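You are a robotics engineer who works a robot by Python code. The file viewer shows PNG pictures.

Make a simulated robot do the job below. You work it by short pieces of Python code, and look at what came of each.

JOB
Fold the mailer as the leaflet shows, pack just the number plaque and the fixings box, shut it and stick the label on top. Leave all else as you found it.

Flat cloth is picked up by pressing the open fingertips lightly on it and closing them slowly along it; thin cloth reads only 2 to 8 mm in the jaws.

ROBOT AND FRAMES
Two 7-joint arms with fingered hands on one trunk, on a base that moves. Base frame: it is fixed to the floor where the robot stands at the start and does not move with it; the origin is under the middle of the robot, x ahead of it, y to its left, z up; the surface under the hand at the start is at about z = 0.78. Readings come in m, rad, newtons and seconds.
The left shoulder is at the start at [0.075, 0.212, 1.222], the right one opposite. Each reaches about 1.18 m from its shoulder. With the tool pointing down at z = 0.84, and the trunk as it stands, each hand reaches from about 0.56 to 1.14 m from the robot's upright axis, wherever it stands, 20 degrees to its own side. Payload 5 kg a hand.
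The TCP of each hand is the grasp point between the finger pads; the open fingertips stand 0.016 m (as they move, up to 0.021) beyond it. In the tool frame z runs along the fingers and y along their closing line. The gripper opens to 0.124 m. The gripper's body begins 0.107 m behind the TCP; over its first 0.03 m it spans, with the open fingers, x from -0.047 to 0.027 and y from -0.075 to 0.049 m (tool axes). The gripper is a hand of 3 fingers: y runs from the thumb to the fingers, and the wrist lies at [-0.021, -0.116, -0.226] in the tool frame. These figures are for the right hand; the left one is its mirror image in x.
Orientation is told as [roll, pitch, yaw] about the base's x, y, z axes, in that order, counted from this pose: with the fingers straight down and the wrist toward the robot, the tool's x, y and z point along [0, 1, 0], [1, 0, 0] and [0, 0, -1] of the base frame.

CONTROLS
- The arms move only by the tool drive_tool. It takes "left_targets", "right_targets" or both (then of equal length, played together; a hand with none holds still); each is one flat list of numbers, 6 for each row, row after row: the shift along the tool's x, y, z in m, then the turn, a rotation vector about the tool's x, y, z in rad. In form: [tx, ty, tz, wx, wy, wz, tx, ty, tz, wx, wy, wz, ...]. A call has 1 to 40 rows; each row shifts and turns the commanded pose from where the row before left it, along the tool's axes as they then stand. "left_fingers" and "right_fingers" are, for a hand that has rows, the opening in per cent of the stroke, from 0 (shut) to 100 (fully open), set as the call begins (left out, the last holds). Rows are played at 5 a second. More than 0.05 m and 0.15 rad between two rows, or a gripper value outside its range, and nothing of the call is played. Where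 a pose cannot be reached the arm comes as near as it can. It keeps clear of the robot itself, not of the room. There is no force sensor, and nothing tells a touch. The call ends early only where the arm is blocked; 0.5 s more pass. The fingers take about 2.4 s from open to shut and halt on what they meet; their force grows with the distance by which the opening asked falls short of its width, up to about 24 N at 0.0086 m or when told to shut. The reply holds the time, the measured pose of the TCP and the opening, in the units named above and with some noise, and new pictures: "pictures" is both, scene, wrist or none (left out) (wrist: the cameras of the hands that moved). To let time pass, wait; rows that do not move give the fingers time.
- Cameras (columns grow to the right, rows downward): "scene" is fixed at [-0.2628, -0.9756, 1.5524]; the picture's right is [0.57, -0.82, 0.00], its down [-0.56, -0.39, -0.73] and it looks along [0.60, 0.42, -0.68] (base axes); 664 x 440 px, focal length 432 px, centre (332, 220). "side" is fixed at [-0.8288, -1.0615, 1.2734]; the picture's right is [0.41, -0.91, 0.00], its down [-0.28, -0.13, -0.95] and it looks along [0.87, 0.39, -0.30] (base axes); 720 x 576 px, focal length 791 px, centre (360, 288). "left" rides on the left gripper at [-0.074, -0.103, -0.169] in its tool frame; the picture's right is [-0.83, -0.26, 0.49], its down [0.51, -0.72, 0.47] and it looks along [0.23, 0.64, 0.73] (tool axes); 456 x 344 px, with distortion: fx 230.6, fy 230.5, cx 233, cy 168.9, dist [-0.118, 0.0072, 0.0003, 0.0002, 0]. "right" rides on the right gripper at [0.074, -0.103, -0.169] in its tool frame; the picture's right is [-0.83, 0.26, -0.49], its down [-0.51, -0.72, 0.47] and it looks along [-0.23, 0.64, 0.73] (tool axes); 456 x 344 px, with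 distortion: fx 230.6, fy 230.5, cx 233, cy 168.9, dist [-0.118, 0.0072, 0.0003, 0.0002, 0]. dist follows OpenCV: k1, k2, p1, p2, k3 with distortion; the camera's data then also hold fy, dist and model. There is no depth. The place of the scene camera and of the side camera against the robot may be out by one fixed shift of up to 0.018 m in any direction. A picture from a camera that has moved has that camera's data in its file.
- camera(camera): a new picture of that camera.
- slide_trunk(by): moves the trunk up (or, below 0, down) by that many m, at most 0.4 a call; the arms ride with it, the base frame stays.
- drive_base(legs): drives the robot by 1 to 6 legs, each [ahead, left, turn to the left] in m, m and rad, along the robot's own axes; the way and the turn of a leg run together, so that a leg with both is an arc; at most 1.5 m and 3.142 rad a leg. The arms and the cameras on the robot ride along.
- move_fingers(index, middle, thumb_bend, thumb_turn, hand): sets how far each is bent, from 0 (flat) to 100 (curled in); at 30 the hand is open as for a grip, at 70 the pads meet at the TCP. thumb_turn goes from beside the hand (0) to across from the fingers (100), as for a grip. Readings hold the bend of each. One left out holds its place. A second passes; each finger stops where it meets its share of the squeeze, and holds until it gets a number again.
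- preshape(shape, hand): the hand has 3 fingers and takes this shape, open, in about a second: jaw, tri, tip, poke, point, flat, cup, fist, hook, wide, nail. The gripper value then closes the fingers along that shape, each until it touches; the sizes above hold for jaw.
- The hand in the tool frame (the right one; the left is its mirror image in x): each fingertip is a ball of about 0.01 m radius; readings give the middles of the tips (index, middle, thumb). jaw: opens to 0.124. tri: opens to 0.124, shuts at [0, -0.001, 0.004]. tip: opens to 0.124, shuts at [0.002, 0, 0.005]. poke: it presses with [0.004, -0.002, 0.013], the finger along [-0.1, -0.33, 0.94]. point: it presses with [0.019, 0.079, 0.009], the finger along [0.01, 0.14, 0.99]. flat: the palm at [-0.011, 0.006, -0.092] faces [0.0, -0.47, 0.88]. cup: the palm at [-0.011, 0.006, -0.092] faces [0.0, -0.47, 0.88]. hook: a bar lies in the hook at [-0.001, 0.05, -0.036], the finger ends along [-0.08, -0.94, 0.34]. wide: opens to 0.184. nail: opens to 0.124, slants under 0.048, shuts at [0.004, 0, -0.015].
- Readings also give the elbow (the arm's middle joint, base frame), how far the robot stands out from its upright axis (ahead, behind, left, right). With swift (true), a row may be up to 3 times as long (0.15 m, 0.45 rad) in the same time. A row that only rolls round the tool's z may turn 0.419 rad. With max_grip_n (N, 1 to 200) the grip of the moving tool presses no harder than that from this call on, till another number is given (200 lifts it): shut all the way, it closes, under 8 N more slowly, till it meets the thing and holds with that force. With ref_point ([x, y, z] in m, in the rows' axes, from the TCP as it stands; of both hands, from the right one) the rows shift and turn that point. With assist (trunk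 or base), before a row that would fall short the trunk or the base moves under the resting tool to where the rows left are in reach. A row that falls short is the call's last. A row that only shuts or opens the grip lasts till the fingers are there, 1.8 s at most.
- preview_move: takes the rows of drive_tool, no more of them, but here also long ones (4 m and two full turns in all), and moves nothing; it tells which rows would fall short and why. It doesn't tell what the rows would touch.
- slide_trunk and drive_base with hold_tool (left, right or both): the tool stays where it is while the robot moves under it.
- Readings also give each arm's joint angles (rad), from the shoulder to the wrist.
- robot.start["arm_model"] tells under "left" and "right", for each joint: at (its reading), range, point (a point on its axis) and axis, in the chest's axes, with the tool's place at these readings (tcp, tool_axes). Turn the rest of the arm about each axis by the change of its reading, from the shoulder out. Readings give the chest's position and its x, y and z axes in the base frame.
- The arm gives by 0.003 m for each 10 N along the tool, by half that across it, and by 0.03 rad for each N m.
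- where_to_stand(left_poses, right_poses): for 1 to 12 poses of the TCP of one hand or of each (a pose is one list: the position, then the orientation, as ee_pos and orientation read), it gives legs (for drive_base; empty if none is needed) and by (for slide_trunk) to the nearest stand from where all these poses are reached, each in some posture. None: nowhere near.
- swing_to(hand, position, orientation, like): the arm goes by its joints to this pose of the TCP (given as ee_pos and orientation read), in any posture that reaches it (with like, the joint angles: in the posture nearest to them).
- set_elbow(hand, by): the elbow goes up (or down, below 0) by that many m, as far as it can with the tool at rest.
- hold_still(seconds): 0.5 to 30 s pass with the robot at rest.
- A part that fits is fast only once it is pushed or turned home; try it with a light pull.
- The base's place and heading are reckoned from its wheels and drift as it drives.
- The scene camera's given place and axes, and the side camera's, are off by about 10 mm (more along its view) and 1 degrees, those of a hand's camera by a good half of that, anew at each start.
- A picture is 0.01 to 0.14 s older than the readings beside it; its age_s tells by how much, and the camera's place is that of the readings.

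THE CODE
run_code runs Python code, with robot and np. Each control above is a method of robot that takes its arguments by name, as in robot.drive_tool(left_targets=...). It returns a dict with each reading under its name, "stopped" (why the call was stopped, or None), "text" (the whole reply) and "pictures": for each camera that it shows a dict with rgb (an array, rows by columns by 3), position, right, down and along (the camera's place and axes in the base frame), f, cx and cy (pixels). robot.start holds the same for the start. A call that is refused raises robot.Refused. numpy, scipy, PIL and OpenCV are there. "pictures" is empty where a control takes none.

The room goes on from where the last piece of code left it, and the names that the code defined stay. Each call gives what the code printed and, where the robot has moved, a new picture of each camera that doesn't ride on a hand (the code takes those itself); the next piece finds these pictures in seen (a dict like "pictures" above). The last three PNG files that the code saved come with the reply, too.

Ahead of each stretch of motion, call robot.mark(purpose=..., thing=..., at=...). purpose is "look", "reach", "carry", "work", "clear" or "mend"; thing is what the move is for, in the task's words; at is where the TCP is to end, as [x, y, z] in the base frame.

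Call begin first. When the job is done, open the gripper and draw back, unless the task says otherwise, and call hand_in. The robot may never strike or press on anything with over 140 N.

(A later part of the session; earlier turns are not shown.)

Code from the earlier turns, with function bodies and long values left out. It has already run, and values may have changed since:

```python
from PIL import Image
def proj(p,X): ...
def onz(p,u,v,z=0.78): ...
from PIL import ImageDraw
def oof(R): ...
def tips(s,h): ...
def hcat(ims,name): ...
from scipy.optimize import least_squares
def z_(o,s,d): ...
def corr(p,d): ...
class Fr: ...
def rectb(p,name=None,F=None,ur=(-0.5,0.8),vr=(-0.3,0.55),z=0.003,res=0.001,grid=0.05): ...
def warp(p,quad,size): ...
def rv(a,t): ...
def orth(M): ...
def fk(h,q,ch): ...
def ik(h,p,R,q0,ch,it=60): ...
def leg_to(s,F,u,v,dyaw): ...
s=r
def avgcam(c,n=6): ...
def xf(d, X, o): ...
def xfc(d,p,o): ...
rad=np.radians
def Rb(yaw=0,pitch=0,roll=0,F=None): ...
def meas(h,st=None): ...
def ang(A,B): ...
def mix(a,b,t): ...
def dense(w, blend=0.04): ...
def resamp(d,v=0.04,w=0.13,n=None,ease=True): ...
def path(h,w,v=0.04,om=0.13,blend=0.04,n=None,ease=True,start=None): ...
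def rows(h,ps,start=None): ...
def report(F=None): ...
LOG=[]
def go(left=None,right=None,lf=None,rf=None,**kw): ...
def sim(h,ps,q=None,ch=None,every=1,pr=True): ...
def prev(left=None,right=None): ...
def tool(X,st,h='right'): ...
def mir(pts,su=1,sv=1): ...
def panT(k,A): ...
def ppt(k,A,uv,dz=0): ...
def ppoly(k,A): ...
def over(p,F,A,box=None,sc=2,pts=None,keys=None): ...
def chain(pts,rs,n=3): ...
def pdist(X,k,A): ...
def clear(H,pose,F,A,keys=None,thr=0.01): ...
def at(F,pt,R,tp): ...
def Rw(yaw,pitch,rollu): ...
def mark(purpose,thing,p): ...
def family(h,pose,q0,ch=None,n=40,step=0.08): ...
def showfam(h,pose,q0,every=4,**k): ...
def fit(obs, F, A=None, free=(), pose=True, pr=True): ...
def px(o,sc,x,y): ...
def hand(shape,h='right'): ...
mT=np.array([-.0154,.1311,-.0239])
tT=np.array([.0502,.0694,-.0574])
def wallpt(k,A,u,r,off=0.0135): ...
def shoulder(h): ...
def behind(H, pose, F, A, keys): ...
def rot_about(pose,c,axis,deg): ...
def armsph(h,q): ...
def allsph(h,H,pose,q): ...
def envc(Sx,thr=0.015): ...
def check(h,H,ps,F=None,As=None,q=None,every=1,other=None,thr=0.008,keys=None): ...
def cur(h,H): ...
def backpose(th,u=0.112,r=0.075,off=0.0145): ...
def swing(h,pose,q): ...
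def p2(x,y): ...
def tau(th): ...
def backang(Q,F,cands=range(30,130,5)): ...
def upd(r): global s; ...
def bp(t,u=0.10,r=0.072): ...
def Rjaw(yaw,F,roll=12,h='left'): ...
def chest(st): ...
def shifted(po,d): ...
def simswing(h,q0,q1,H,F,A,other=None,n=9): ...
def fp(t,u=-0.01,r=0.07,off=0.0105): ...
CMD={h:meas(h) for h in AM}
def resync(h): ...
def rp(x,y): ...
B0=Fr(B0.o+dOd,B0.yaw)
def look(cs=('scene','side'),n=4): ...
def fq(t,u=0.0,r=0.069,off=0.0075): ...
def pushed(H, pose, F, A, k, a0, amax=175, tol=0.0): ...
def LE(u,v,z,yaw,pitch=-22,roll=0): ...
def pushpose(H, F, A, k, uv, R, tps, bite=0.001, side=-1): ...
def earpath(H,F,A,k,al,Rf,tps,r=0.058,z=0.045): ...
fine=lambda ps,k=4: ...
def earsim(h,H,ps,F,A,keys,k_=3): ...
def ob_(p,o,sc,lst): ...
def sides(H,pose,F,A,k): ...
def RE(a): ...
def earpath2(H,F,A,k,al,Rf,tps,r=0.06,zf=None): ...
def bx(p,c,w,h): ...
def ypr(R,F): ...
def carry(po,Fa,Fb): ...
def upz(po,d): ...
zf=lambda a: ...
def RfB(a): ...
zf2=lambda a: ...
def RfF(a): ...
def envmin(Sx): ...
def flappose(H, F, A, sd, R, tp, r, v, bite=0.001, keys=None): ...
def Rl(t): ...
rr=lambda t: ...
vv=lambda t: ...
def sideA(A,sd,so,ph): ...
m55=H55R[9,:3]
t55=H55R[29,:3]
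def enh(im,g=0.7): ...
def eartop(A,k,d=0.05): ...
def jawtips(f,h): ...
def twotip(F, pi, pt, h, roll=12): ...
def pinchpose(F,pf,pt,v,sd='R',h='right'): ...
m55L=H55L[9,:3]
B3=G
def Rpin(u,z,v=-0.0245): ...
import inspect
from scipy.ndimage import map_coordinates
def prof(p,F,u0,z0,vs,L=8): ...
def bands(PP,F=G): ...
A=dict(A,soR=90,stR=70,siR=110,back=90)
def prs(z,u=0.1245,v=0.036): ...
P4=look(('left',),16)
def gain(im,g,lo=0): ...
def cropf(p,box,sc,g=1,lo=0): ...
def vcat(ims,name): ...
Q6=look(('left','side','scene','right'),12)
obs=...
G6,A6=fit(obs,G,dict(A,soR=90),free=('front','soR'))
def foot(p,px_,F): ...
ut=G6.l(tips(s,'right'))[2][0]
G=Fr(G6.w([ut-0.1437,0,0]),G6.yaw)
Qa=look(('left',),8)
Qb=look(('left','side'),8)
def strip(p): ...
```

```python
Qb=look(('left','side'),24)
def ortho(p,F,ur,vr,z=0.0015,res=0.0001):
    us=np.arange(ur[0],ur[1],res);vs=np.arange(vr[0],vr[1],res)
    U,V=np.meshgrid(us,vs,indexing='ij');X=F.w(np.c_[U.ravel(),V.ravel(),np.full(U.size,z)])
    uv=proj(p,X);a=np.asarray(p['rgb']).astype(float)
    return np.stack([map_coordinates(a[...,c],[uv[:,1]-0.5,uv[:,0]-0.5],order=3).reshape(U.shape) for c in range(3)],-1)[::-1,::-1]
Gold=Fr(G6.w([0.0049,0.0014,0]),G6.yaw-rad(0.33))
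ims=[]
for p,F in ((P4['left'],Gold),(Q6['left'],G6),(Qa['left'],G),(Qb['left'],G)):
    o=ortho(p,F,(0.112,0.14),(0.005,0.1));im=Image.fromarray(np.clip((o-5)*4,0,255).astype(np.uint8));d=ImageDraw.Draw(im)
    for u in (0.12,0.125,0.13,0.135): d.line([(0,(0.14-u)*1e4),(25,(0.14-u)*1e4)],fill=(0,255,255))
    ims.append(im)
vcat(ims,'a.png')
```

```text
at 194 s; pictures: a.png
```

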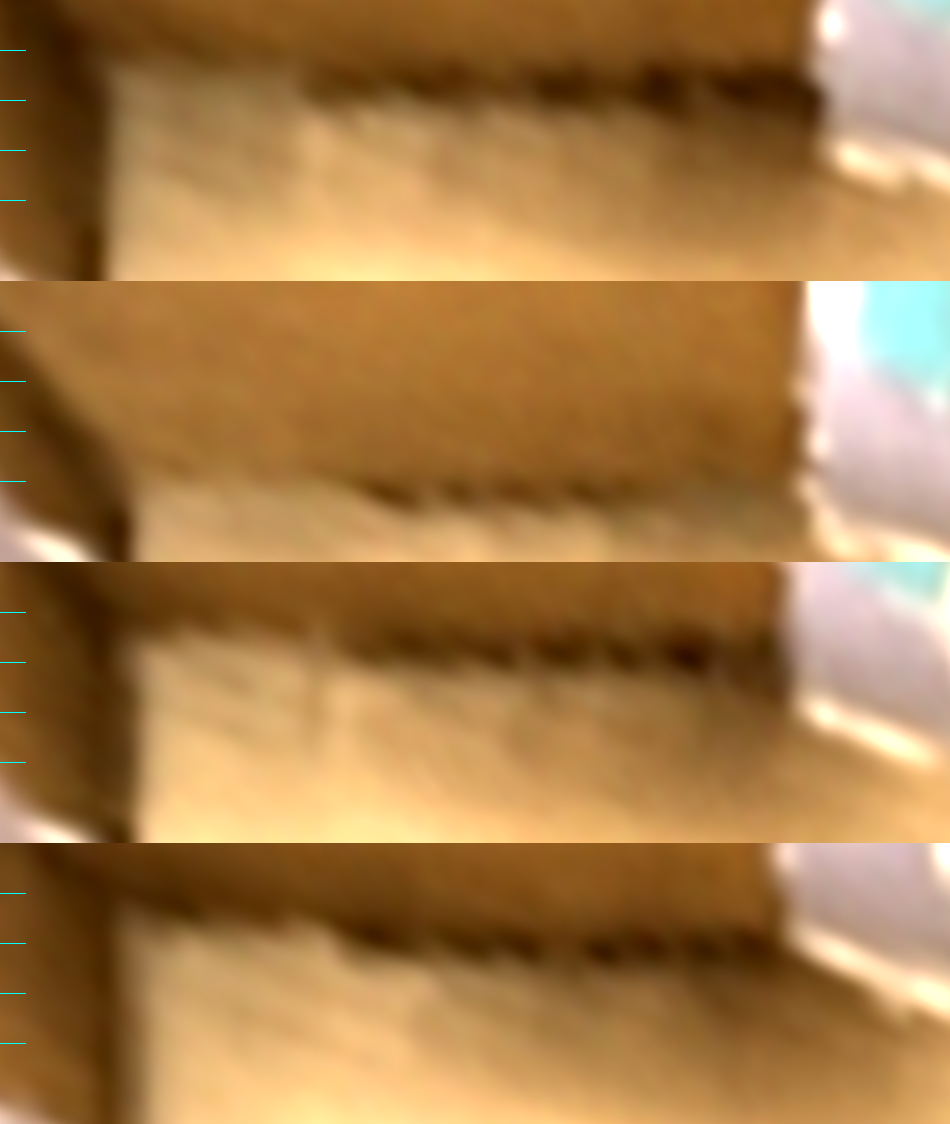

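```python
mark('work','right inner wall of the mailer',CMD['right'][0])
go(right=[CMD['right']]*3,rf=4)
report(G);Qc=look(('left','side'),12);strip(Qc['side'])
upd(robot.hold_still(seconds=25))
report(G);Qd=look(('left','side'),12);strip(Qd['side'])
def ors(lst,name='a.png',ur=(0.112,0.14)):
    ims=[]
    for p,F in lst:
        o=ortho(p,F,ur,(0.005,0.1));im=Image.fromarray(np.clip((o-5)*4,0,255).astype(np.uint8));d=ImageDraw.Draw(im)
        for u in (0.12,0.125,0.13,0.135): d.line([(0,(ur[1]-u)*1e4),(25,(ur[1]-u)*1e4)],fill=(0,255,255))
        ims.append(im)
    vcat(ims,name)
ors([(Qb['left'],G),(Qc['left'],G),(Qd['left'],G)])
hcat([cropf(Qd['left'],(190,150,370,245),6,2.8)],'b.png')
```

```text
left tcp [0.0806 0.0349 0.0972] err [ 1.  -1.5 12.2] rot [ 0.005 -0.033 -0.004] w 0.0681 elbow [-0.13 -0.52  0.19] q [1.237, 0.147, -0.724, 1.29, 1.206, -1.168, -0.853]
   tips [[0.1252, 0.0349, 0.1023], [0.1206, 0.0588, 0.104], [0.038, 0.0287, 0.0843]] [48.0, 48.0, 49.0, 100.0]
right tcp [ 0.1312 -0.0319  0.036 ] err [-1.2 -0.4  0.2] rot [ 0.    -0.001  0.003] w 0.0086 elbow [ 0.71 -0.48  0.43] q [1.787, 0.941, -1.81, 1.691, 1.751, -0.555, -1.012]
   tips [[0.1192, -0.037, 0.028], [0.1184, -0.0153, 0.0362], [0.1443, -0.0323, 0.034]] [69.0, 68.0, 67.0, 100.0]
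top 320.07 bottom 323.98 width 3.91
left tcp [0.0813 0.0351 0.0976] err [ 1.7 -1.4 12.6] rot [ 0.005 -0.035 -0.004] w 0.0681 elbow [-0.13 -0.52  0.19] q [1.237, 0.147, -0.724, 1.292, 1.206, -1.168, -0.852]
   tips [[0.1259, 0.0351, 0.1027], [0.1213, 0.059, 0.1045], [0.0387, 0.0289, 0.0846]] [48.0, 48.0, 49.0, 100.0]
right tcp [ 0.1316 -0.0315  0.0362] err [-0.9 -0.   0.4] rot [ 0.    -0.001  0.003] w 0.0086 elbow [ 0.71 -0.48  0.43] q [1.787, 0.941, -1.812, 1.691, 1.751, -0.555, -1.012]
   tips [[0.118, -0.0381, 0.0283], [0.1183, -0.0146, 0.0367], [0.1434, -0.0319, 0.0341]] [68.0, 68.0, 68.0, 100.0]
top 320.05 bottom 323.98 width 3.93
at 220 s; pictures: scene, side, a.png, b.png
```

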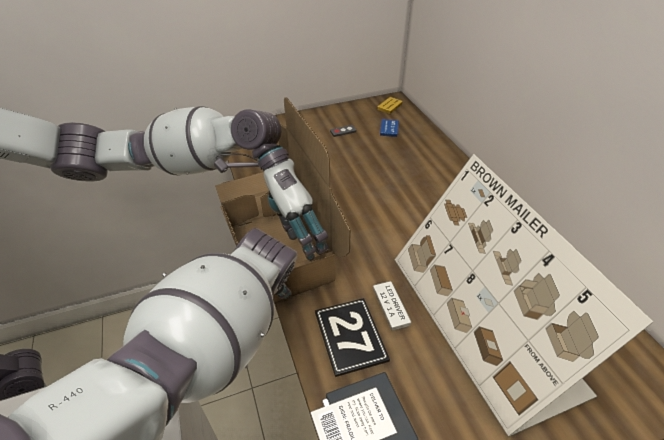

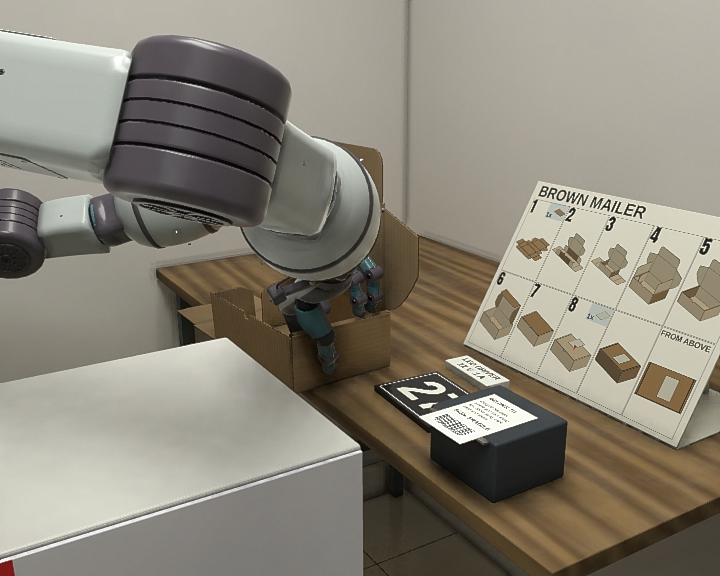

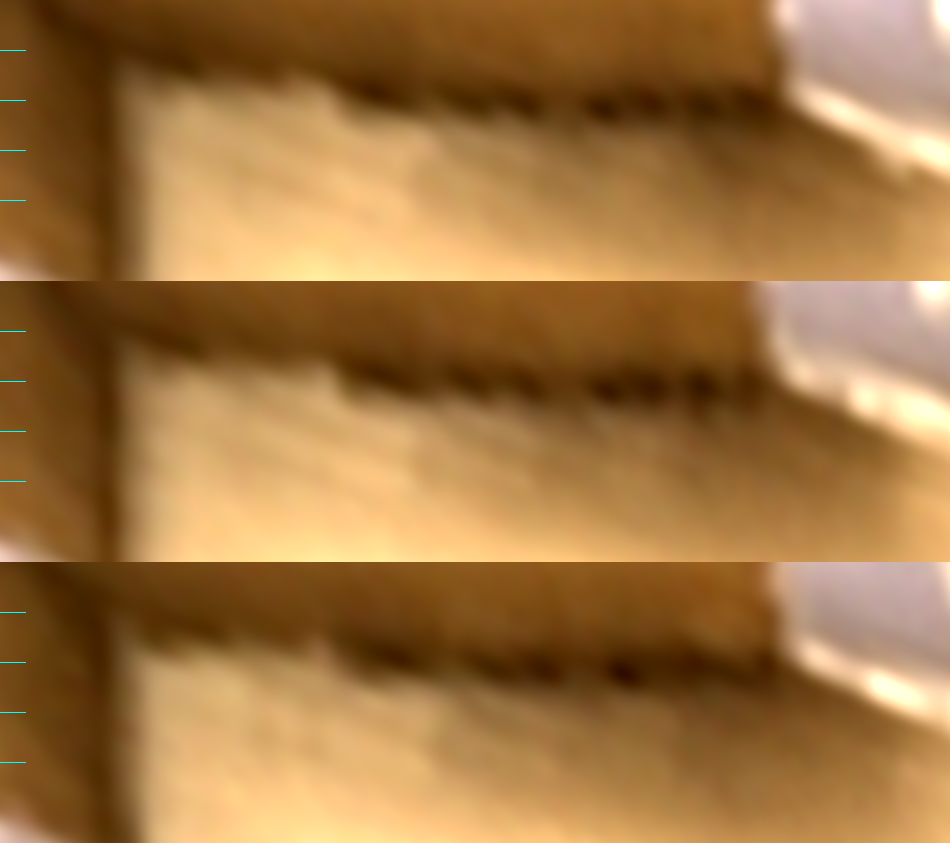

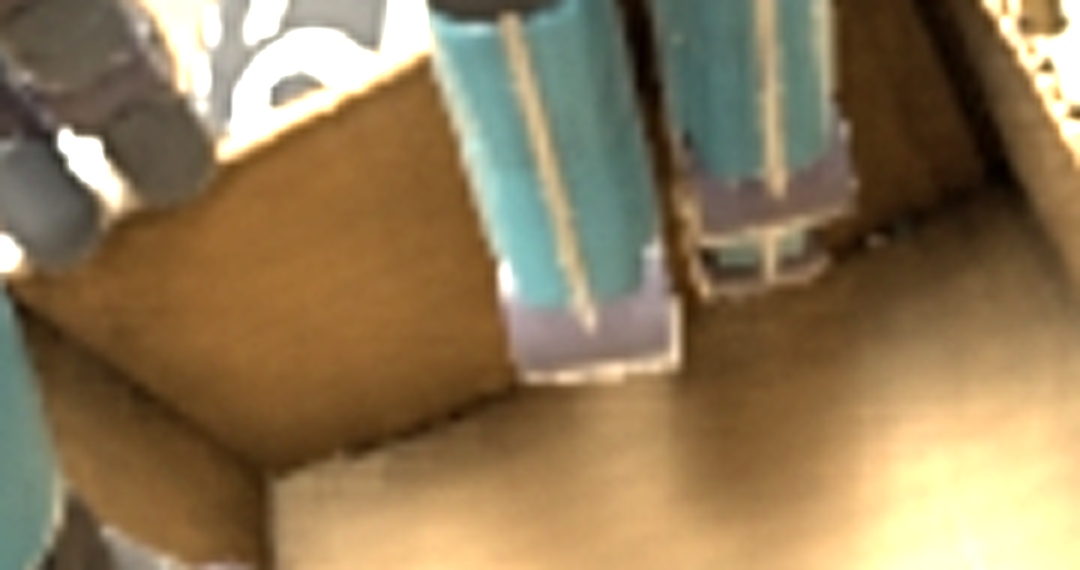

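```python
mark('clear','right inner wall of the mailer',prs(0.108,0.124)[0])
go(right=[CMD['right']]*9,left=[CMD['left']]*4+path('left',[prs(0.108,0.124)],n=5),rf=34)
report(G);Qe=look(('left','side'),12);strip(Qe['side'])
ors([(Qa['left'],G),(Qd['left'],G),(Qe['left'],G)])
hcat([cropf(Qe['left'],(190,150,370,245),6,2.8)],'b.png')
```

```text
left tcp [0.0787 0.0351 0.105 ] err [-0.8 -1.3  1. ] rot [ 0.004 -0.003 -0.003] w 0.0668 elbow [-0.13 -0.52  0.2 ] q [1.253, 0.152, -0.735, 1.309, 1.183, -1.192, -0.819]
   tips [[0.1232, 0.0339, 0.1087], [0.1189, 0.0591, 0.1106], [0.0357, 0.0289, 0.0934]] [48.0, 48.0, 49.0, 100.0]
right tcp [ 0.1316 -0.0315  0.036 ] err [-0.9 -0.   0.2] rot [ 0.    -0.001 -0.001] w 0.0431 elbow [ 0.71 -0.48  0.43] q [1.789, 0.942, -1.812, 1.695, 1.745, -0.555, -1.005]
   tips [[0.102, -0.0368, 0.0286], [0.1018, -0.014, 0.0364], [0.1624, -0.0323, 0.0339]] [57.0, 57.0, 56.0, 100.0]
top 316.87 bottom 320.83 width 3.96
at 224 s; pictures: scene, side, a.png, b.png
```

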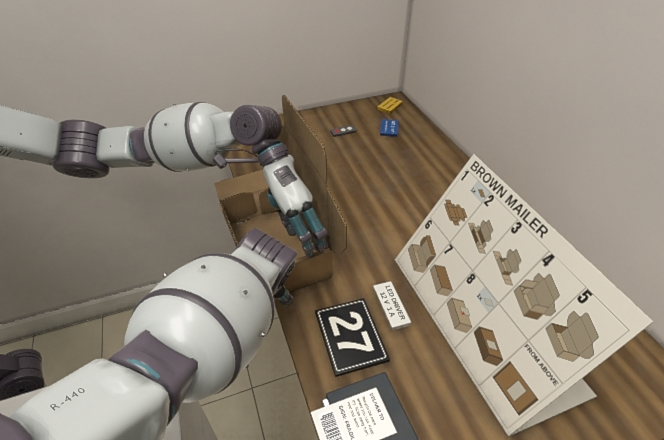

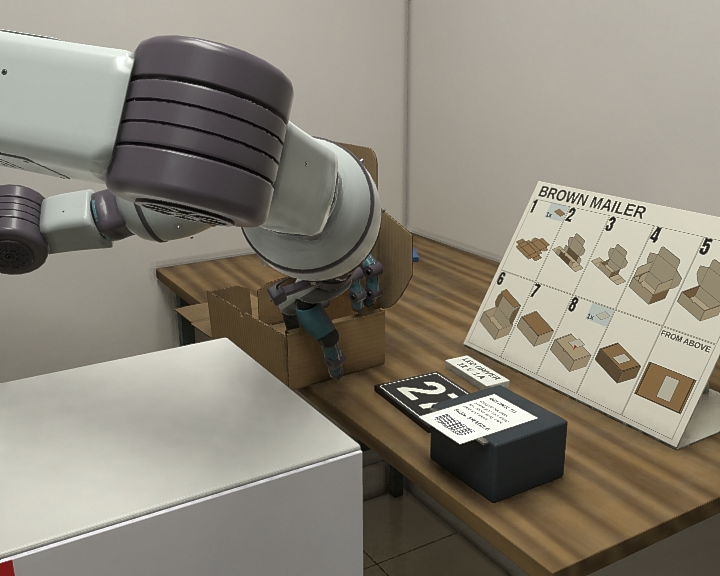

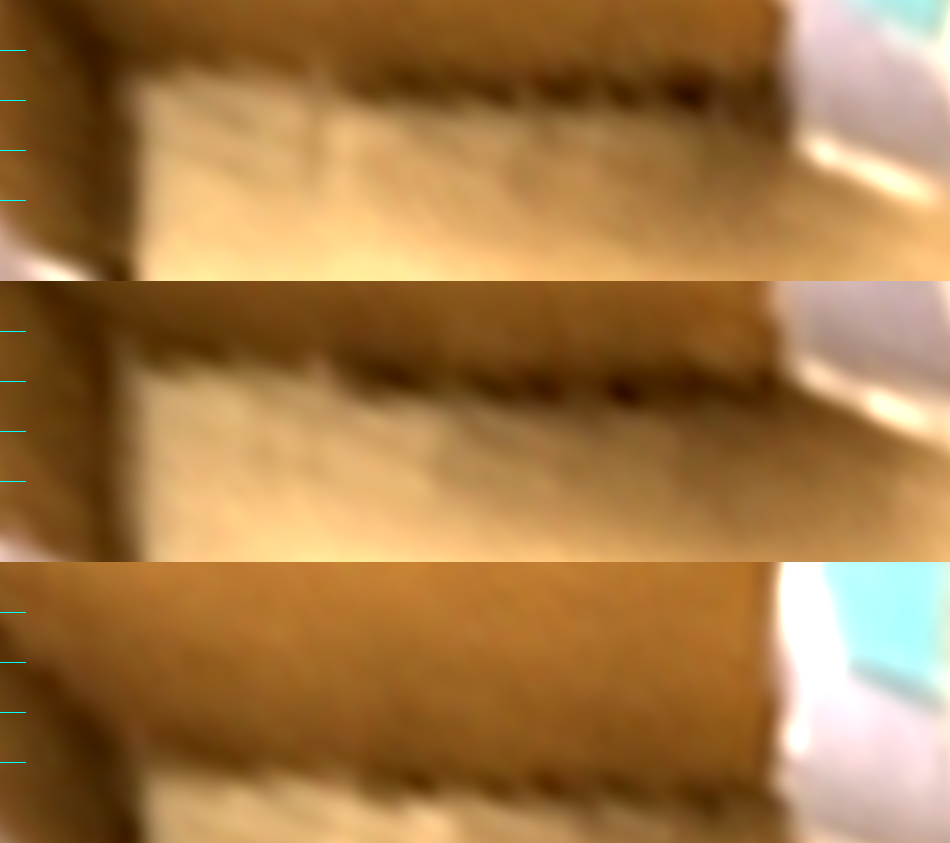

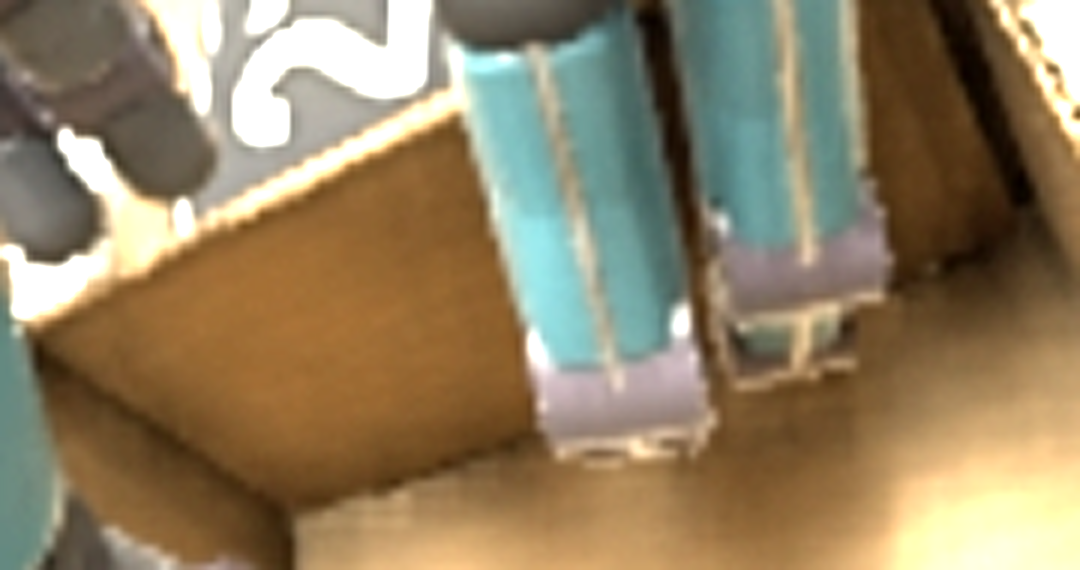

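```python
Q7=look(('left','side','scene','right'),12)
hcat([cropf(Q7['scene'],(205,170,355,320),7,1.3)],'a.png')
hcat([cropf(Q7['side'],(165,270,405,410),6,1.5)],'b.png')
hcat([cropf(Q7['left'],(0,0,456,344),2,1.8),cropf(Q7['right'],(0,0,456,344),2,1.3)],'c.png')
```

```text
at 224 s; pictures: a.png, b.png, c.png
```

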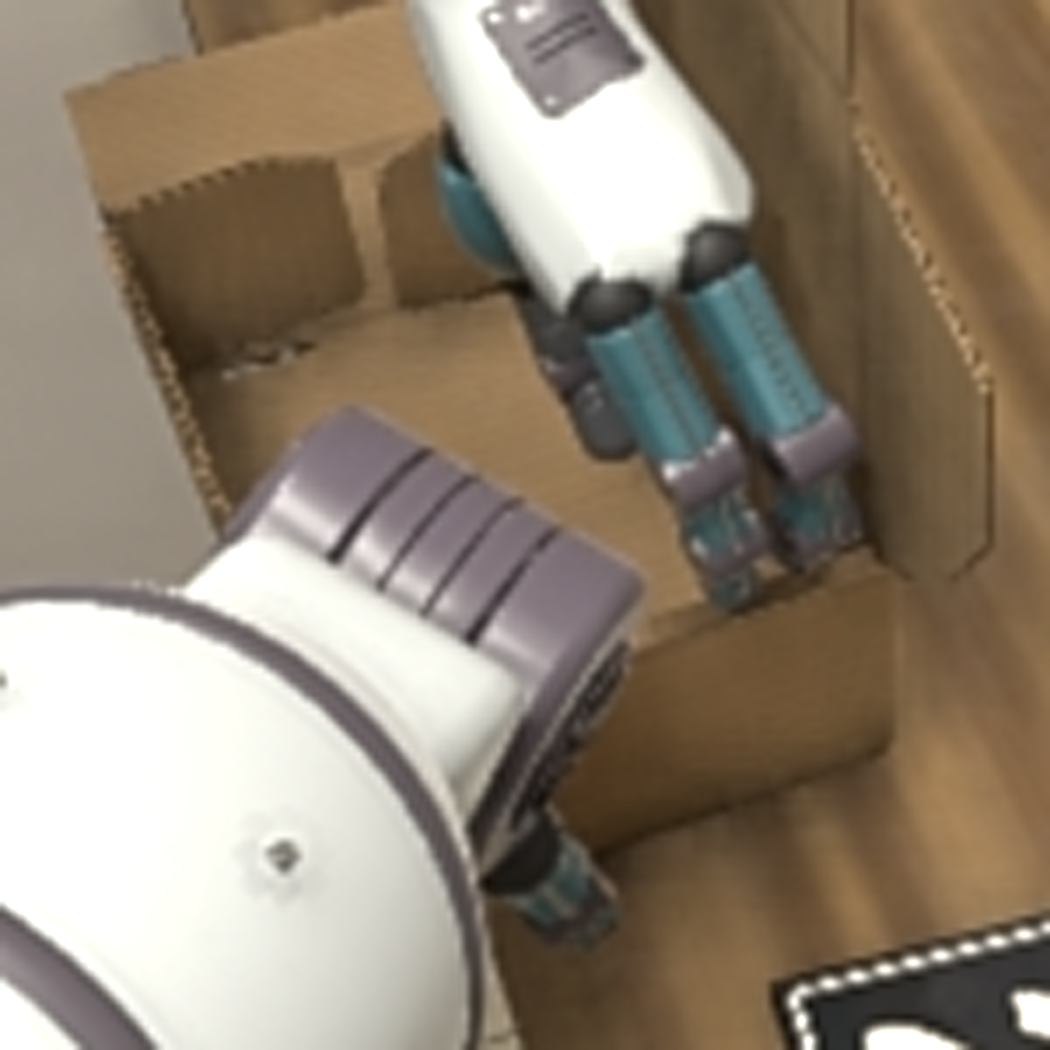

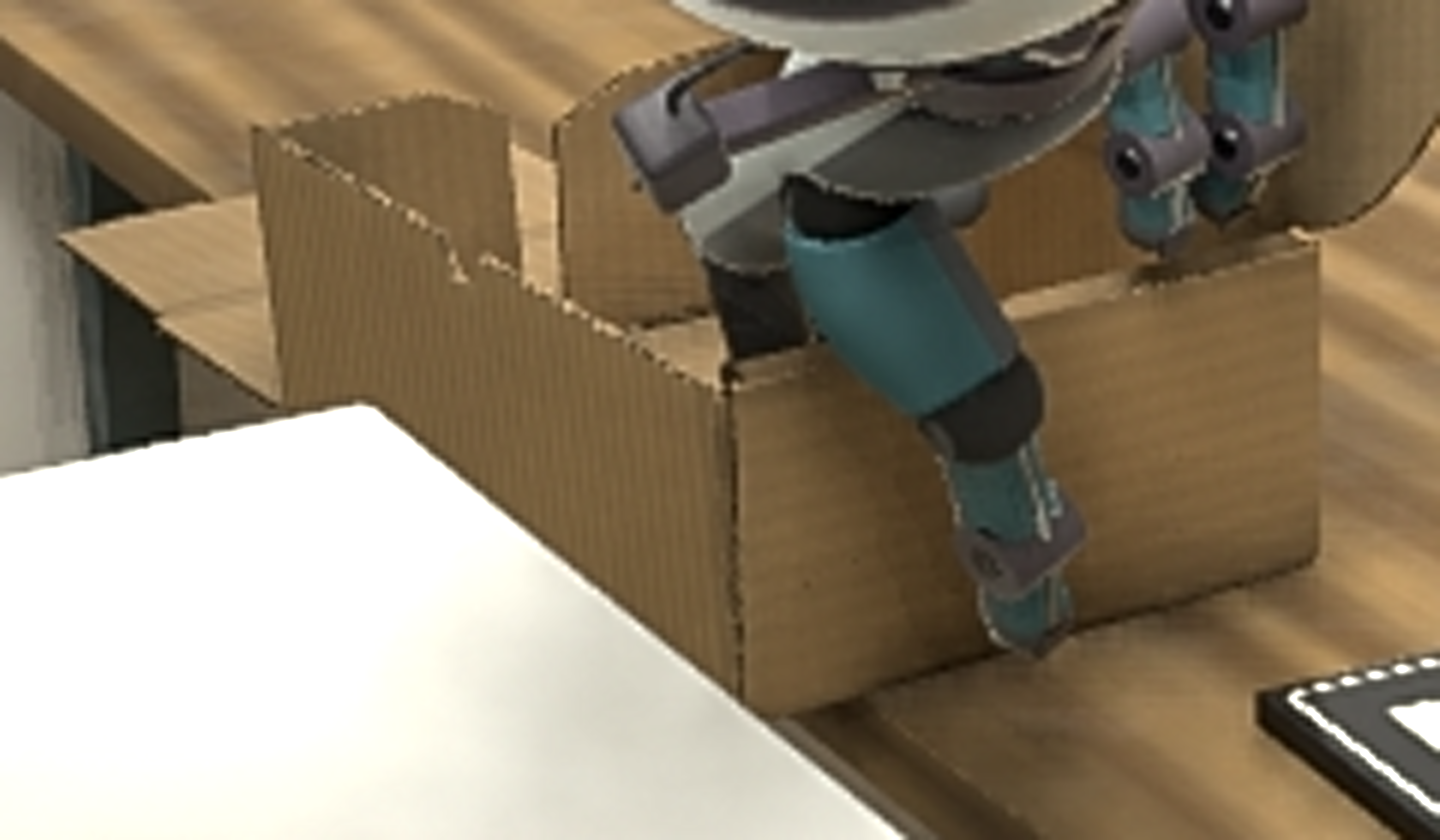

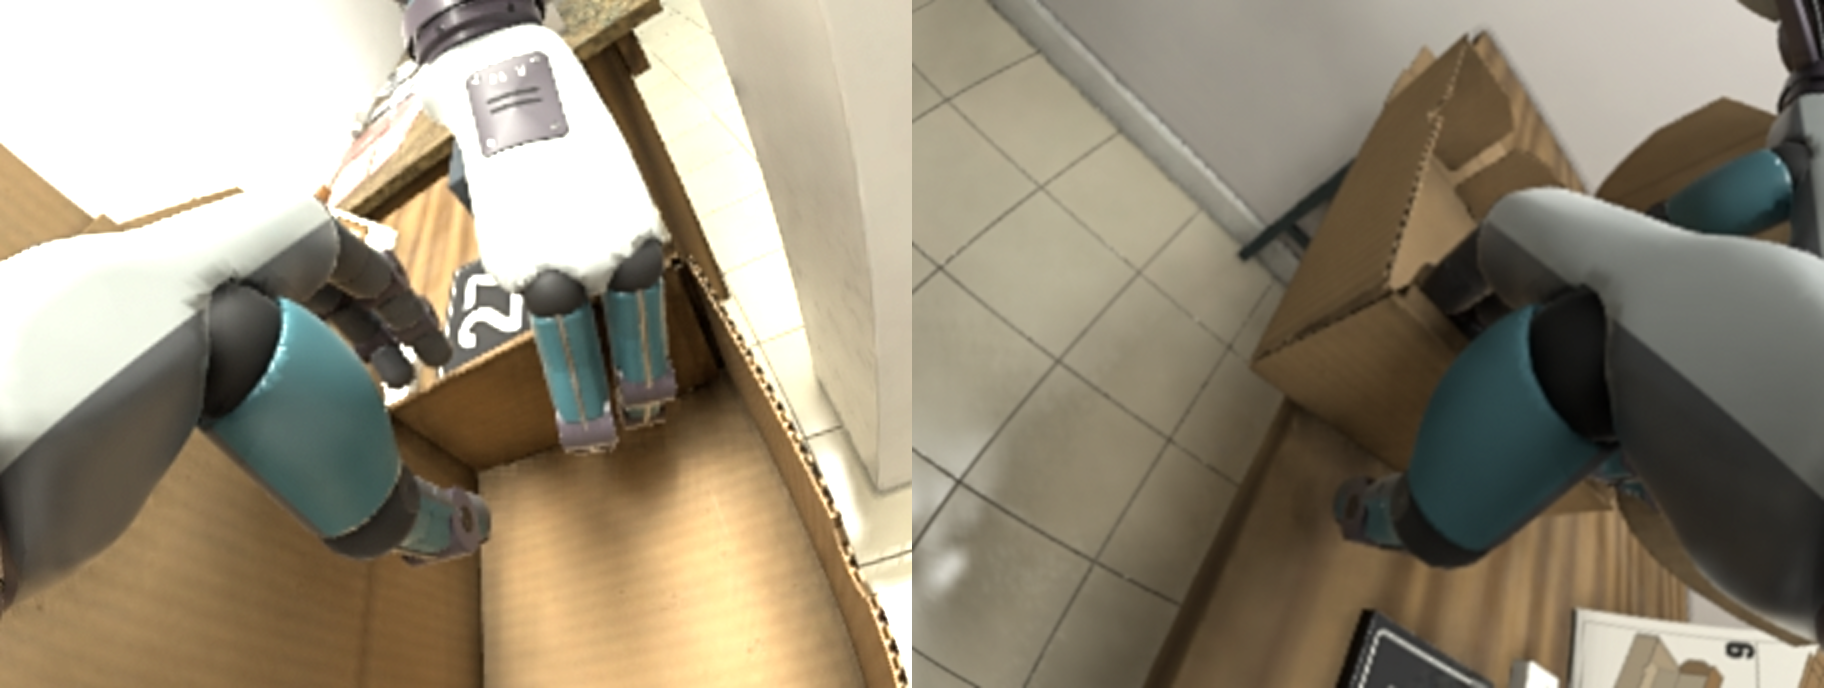

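```python
pts=[('scene',(205,170),7,(1,1,0),892,747),('scene',(205,170),7,'flap',63,95),('scene',(205,170),7,(-1,-1,1),104,217),
('side',(165,270),6,(1,1,0),1317,560),('side',(165,270),6,(1,-1,1),735,392),('side',(165,270),6,(-1,-1,1),252,128),('side',(165,270),6,(1,1,1),1320,240),('side',(165,270),6,'flap',58,237),
('right',(0,0),2,(1,-1,0),340,362),('right',(0,0),2,(-1,-1,1),555,35),('right',(0,0),2,(1,1,0),698,512),('right',(0,0),2,(1,-1,1),492,292),('right',(0,0),2,'flap',513,47)]
def f(x):
    F=Fr(G.w([x[0],x[1],0]),G.yaw+x[2]);W,D,Hh,ln,fl=x[3:8];o=[]
    for c,o0,sc,k,a,b in pts:
        if k=='flap': X=(-W-fl,-0.08,0.002)
        elif k==(-1,-1,1): X=(-W+0.003,-D-ln,Hh)
        else: X=(k[0]*W,k[1]*D,k[2]*Hh)
        o.append(proj(Q7[c],F.w(X))-px(o0,sc,a,b))
    return np.concatenate(o)
r_=least_squares(f,[0,0,0,0.134,0.088,0.088,0.003,0.18],loss='soft_l1');print(r_.x.round(4),r_.fun.reshape(-1,2).round(1).tolist())
G=Fr(G.w([r_.x[0],r_.x[1],0]),G.yaw+r_.x[2]);print(B0.l(G.o),np.degrees(G.yaw-B0.yaw))
report(G)
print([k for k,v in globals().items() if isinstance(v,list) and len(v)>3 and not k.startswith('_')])
```

```text
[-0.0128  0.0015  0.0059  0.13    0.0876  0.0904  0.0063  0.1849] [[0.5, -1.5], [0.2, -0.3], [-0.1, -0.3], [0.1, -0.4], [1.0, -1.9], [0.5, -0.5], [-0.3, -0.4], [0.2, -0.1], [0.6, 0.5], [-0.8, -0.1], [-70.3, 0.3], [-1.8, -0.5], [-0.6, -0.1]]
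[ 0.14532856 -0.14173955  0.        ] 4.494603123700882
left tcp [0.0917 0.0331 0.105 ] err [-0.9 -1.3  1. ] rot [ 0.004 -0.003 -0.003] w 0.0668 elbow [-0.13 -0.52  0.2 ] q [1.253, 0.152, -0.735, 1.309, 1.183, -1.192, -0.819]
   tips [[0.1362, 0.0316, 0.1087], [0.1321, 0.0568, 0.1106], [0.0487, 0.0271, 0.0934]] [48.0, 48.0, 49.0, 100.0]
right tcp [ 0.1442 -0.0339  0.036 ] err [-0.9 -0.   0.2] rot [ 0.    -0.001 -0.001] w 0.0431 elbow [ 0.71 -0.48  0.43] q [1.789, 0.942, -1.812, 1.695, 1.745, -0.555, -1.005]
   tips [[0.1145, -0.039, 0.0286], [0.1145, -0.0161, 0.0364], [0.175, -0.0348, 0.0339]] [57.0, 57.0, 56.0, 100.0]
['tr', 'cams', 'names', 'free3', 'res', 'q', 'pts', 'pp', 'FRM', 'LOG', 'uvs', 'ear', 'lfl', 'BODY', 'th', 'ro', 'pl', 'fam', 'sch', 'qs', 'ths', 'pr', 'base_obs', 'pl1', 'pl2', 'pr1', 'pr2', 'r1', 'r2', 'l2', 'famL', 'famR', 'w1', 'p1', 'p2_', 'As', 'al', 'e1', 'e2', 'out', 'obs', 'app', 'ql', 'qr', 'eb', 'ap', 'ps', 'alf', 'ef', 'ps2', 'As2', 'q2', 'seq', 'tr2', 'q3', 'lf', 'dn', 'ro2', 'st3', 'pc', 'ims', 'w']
at 224 s; pictures: none, as the robot has not moved
```

```python
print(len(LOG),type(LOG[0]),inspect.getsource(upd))
def desc(n,F=B3,tp=(0,0,0),ev=1):
    L=globals()[n];print('--',n,len(L))
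    for po in L[::ev]:
        try: print('  ',F.l(po[0]+po[1]@np.array(tp)).round(3),ypr(po[1],F))
        except Exception as e: print('  ?',str(po)[:150])
for n in ('app','ap','lf','dn','ro','ro2','st3','pc','tr2','seq','sch'):
    desc(n,tp=m55,ev=max(1,len(globals()[n])//8))
```

```text
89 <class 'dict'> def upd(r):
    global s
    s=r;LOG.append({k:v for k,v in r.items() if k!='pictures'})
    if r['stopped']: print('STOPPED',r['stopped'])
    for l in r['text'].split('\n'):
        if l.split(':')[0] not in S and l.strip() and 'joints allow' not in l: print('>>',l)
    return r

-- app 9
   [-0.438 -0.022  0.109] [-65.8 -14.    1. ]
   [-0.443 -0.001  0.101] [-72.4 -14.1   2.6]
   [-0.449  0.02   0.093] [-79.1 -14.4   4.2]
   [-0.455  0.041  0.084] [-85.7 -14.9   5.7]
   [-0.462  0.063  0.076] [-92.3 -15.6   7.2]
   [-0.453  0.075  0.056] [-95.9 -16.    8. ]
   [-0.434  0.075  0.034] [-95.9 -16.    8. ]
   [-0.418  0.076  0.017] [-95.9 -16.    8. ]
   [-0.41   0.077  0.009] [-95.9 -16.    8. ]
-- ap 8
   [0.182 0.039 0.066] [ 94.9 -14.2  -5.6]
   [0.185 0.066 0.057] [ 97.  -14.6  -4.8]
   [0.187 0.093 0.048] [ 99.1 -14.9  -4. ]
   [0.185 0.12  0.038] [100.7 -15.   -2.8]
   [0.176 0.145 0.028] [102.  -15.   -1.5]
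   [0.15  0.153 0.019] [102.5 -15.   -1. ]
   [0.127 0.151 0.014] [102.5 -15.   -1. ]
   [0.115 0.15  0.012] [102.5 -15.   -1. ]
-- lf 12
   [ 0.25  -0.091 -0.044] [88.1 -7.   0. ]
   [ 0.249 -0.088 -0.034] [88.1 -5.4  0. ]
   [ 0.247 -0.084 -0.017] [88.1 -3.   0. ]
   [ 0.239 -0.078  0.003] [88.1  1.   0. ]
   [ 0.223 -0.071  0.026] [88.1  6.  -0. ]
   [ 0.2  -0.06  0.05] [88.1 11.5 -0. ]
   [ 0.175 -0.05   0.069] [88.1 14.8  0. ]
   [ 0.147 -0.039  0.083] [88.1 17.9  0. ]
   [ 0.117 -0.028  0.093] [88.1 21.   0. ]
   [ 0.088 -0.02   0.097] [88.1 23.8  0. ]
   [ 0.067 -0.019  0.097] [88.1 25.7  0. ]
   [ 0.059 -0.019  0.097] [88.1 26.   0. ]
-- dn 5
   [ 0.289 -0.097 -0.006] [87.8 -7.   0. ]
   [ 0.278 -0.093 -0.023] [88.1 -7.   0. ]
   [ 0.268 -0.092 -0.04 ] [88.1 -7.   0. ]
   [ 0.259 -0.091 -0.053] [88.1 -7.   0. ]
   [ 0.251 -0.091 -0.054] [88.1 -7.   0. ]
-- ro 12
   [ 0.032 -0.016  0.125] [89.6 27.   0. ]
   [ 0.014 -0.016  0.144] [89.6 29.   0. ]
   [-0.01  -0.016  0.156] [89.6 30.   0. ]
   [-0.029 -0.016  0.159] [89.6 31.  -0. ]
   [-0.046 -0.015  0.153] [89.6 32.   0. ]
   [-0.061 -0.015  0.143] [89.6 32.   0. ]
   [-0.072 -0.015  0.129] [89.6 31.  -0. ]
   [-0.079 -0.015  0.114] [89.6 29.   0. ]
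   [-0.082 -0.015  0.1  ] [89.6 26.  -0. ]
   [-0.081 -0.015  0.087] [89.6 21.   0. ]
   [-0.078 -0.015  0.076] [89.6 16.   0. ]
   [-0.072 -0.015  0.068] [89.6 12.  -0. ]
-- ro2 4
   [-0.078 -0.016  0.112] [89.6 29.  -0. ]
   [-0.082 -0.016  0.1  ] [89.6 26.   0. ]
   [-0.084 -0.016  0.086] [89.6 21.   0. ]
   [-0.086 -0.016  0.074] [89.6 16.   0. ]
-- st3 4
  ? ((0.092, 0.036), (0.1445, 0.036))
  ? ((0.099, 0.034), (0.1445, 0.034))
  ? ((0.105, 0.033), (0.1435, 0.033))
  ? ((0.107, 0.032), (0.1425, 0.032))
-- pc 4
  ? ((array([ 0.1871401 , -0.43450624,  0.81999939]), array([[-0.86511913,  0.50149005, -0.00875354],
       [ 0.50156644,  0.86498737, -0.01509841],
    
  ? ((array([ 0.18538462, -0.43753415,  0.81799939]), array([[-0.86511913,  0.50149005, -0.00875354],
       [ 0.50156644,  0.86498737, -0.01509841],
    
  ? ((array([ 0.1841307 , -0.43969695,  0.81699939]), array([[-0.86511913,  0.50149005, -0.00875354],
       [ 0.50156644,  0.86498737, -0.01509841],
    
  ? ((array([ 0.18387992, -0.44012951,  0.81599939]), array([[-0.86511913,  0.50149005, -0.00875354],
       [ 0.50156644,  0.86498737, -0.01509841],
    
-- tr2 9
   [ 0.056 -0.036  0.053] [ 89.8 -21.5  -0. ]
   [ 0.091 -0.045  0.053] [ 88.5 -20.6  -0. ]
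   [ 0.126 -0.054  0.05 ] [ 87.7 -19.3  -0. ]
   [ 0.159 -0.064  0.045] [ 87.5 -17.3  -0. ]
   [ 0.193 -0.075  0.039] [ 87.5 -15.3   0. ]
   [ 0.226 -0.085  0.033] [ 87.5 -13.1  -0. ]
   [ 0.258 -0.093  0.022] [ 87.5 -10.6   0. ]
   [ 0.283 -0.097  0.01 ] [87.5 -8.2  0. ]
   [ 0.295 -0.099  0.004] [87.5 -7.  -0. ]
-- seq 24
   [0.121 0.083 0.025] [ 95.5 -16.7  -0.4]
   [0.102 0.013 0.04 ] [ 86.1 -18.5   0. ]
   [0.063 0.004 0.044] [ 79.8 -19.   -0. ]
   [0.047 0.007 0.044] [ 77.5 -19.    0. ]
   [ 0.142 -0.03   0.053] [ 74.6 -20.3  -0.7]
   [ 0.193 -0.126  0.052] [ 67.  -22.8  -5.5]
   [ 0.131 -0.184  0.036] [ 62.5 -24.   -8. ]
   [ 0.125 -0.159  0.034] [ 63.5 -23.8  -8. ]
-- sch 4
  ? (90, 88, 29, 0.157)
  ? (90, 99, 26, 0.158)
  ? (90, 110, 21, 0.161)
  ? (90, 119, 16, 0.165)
at 224 s; pictures: none, as the robot has not moved
```

```python
print(m55,t55,m55L,mT,tT)
i_,m_,t_=jawtips(0.55,'right');print(i_,m_,t_)
for n in ('dn','lf','ro','ro2'):
    print(n)
    for po in globals()[n]: print('  ',B3.l(po[0]+np.array([m_,t_])@po[1].T).round(3).tolist(),ypr(po[1],B3))
for i,r in enumerate(LOG[-48:-10]):
    print(i,round(r.get('time',0) or 0),B3.l(tips(r,'right')).round(3).tolist(),r['right_gripper_width'])
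```

```text
[-0.016   0.0441  0.005 ] [ 0.      -0.04455  0.0029 ] [0.016  0.0441 0.005 ] [-0.0154  0.1311 -0.0239] [ 0.0502  0.0694 -0.0574]
[0.00855 0.04355 0.00445] [-0.016   0.0441  0.005 ] [ 0.      -0.04455  0.0029 ]
dn
   [[0.289, -0.097, -0.006], [0.376, -0.116, 0.007]] [87.8 -7.   0. ]
   [[0.278, -0.093, -0.023], [0.366, -0.112, -0.01]] [88.1 -7.   0. ]
   [[0.268, -0.092, -0.04], [0.355, -0.111, -0.027]] [88.1 -7.   0. ]
   [[0.259, -0.091, -0.053], [0.346, -0.11, -0.04]] [88.1 -7.   0. ]
   [[0.251, -0.091, -0.054], [0.338, -0.11, -0.041]] [88.1 -7.   0. ]
lf
   [[0.25, -0.091, -0.044], [0.337, -0.11, -0.031]] [88.1 -7.   0. ]
   [[0.249, -0.088, -0.034], [0.337, -0.107, -0.023]] [88.1 -5.4  0. ]
   [[0.247, -0.084, -0.017], [0.334, -0.103, -0.01]] [88.1 -3.   0. ]
   [[0.239, -0.078, 0.003], [0.327, -0.097, 0.004]] [88.1  1.   0. ]
   [[0.223, -0.071, 0.026], [0.311, -0.09, 0.019]] [88.1  6.  -0. ]
   [[0.2, -0.06, 0.05], [0.287, -0.079, 0.034]] [88.1 11.5 -0. ]
   [[0.175, -0.05, 0.069], [0.261, -0.068, 0.048]] [88.1 14.8  0. ]
   [[0.147, -0.039, 0.083], [0.232, -0.057, 0.058]] [88.1 17.9  0. ]
   [[0.117, -0.028, 0.093], [0.2, -0.047, 0.063]] [88.1 21.   0. ]
   [[0.088, -0.02, 0.097], [0.169, -0.038, 0.063]] [88.1 23.8  0. ]
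   [[0.067, -0.019, 0.097], [0.147, -0.038, 0.06]] [88.1 25.7  0. ]
   [[0.059, -0.019, 0.097], [0.139, -0.037, 0.06]] [88.1 26.   0. ]
ro
   [[0.032, -0.016, 0.125], [0.112, -0.033, 0.087]] [89.6 27.   0. ]
   [[0.014, -0.016, 0.144], [0.093, -0.033, 0.103]] [89.6 29.   0. ]
   [[-0.01, -0.016, 0.156], [0.068, -0.032, 0.114]] [89.6 30.   0. ]
   [[-0.029, -0.016, 0.159], [0.048, -0.032, 0.115]] [89.6 31.  -0. ]
   [[-0.046, -0.015, 0.153], [0.03, -0.032, 0.108]] [89.6 32.   0. ]
   [[-0.061, -0.015, 0.143], [0.015, -0.032, 0.097]] [89.6 32.   0. ]
   [[-0.072, -0.015, 0.129], [0.005, -0.032, 0.085]] [89.6 31.  -0. ]
   [[-0.079, -0.015, 0.114], [-0.0, -0.032, 0.073]] [89.6 29.   0. ]
   [[-0.082, -0.015, 0.1], [-0.001, -0.032, 0.063]] [89.6 26.  -0. ]
   [[-0.081, -0.015, 0.087], [0.002, -0.032, 0.057]] [89.6 21.   0. ]
   [[-0.078, -0.015, 0.076], [0.008, -0.032, 0.054]] [89.6 16.   0. ]
   [[-0.072, -0.015, 0.068], [0.015, -0.032, 0.051]] [89.6 12.  -0. ]
ro2
   [[-0.078, -0.016, 0.112], [0.0, -0.033, 0.071]] [89.6 29.  -0. ]
   [[-0.082, -0.016, 0.1], [-0.001, -0.033, 0.063]] [89.6 26.   0. ]
   [[-0.084, -0.016, 0.086], [-0.001, -0.033, 0.057]] [89.6 21.   0. ]
   [[-0.086, -0.016, 0.074], [-0.0, -0.033, 0.052]] [89.6 16.   0. ]
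0 0 [[0.177, -0.002, 0.069], [0.175, 0.023, 0.072], [0.273, 0.012, 0.095]] 0.0793
1 0 [[0.105, -0.018, 0.083], [0.096, 0.014, 0.075], [0.151, -0.061, 0.12]] 0.119
2 0 [[0.047, 0.056, 0.034], [0.033, 0.085, 0.024], [0.092, 0.026, 0.073]] 0.0
3 0 [[0.05, -0.039, 0.063], [0.05, -0.006, 0.055], [0.077, -0.084, 0.106]] 0.0
4 0 [[0.036, -0.133, 0.036], [0.04, -0.102, 0.028], [0.056, -0.183, 0.078]] 0.0
5 0 [[0.007, -0.078, 0.061], [-0.002, -0.046, 0.051], [0.043, -0.115, 0.103]] 0.1192
6 0 [[0.216, -0.13, 0.031], [0.205, -0.098, 0.023], [0.26, -0.168, 0.064]] 0.1192
7 0 [[0.154, -0.101, 0.07], [0.143, -0.07, 0.06], [0.204, -0.139, 0.092]] 0.1192
8 0 [[0.008, -0.05, 0.163], [-0.006, -0.017, 0.164], [0.063, -0.088, 0.166]] 0.1192
9 0 [[0.035, -0.043, 0.112], [0.031, -0.018, 0.113], [0.156, -0.048, 0.05]] 0.1169
10 0 [[-0.08, -0.039, 0.107], [-0.079, -0.015, 0.108], [-0.0, -0.031, 0.068]] 0.0683
11 0 [[-0.083, -0.039, 0.107], [-0.086, -0.015, 0.108], [-0.004, -0.032, 0.068]] 0.0691
12 0 [[-0.076, -0.04, 0.12], [-0.074, -0.015, 0.119], [0.002, -0.032, 0.078]] 0.0672
13 0 [[-0.076, -0.04, 0.119], [-0.076, -0.015, 0.12], [0.002, -0.032, 0.077]] 0.0684
14 0 [[-0.076, -0.04, 0.119], [-0.076, -0.015, 0.12], [0.002, -0.032, 0.077]] 0.0688
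15 0 [[-0.076, -0.039, 0.119], [-0.075, -0.015, 0.119], [0.002, -0.031, 0.077]] 0.0681
16 0 [[-0.086, -0.04, 0.085], [-0.086, -0.016, 0.086], [-0.002, -0.033, 0.054]] 0.0683
17 0 [[-0.087, -0.042, 0.061], [-0.088, -0.018, 0.062], [0.0, -0.034, 0.046]] 0.068
18 0 [[-0.067, -0.04, 0.037], [-0.07, -0.016, 0.038], [0.002, -0.032, 0.039]] 0.0522
19 0 [[-0.035, -0.041, 0.033], [-0.037, -0.016, 0.034], [-0.012, -0.032, 0.037]] 0.015
20 0 [[0.117, -0.033, 0.032], [0.115, -0.01, 0.034], [0.14, -0.025, 0.034]] 0.0137
21 0 [[0.098, -0.034, 0.041], [0.096, -0.011, 0.041], [0.163, -0.026, 0.044]] 0.0476
22 0 [[0.118, -0.032, 0.037], [0.117, -0.009, 0.045], [0.15, -0.025, 0.041]] 0.0144
23 0 [[0.118, -0.033, 0.037], [0.117, -0.01, 0.045], [0.15, -0.025, 0.041]] 0.0129
24 0 [[0.122, -0.033, 0.036], [0.121, -0.011, 0.045], [0.147, -0.025, 0.041]] 0.0099
25 0 [[0.102, -0.033, 0.035], [0.103, -0.01, 0.043], [0.165, -0.024, 0.041]] 0.0434
26 0 [[0.112, -0.032, 0.02], [0.112, -0.011, 0.027], [0.137, -0.027, 0.025]] 0.0224
27 0 [[0.094, -0.033, 0.028], [0.094, -0.01, 0.036], [0.169, -0.025, 0.034]] 0.054
28 0 [[0.079, -0.123, 0.071], [0.078, -0.1, 0.079], [0.168, -0.114, 0.074]] 0.068
29 0 [[0.076, -0.042, 0.05], [0.076, -0.018, 0.058], [0.165, -0.039, 0.055]] 0.068
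30 0 [[0.082, -0.04, 0.048], [0.085, -0.018, 0.054], [0.149, -0.036, 0.051]] 0.0442
31 0 [[0.085, -0.041, 0.046], [0.084, -0.019, 0.053], [0.148, -0.037, 0.05]] 0.0435
32 0 [[0.082, -0.042, 0.047], [0.084, -0.019, 0.053], [0.148, -0.038, 0.05]] 0.0438
33 0 [[0.109, -0.043, 0.037], [0.11, -0.021, 0.043], [0.134, -0.039, 0.041]] 0.0215
34 0 [[0.102, -0.041, 0.032], [0.102, -0.019, 0.038], [0.144, -0.037, 0.036]] 0.0222
35 0 [[0.11, -0.042, 0.03], [0.108, -0.021, 0.037], [0.134, -0.036, 0.035]] 0.0139
36 0 [[0.11, -0.042, 0.03], [0.108, -0.021, 0.037], [0.134, -0.036, 0.034]] 0.0133
37 0 [[0.11, -0.042, 0.03], [0.108, -0.021, 0.037], [0.134, -0.036, 0.034]] 0.0133
at 224 s; pictures: none, as the robot has not moved
```

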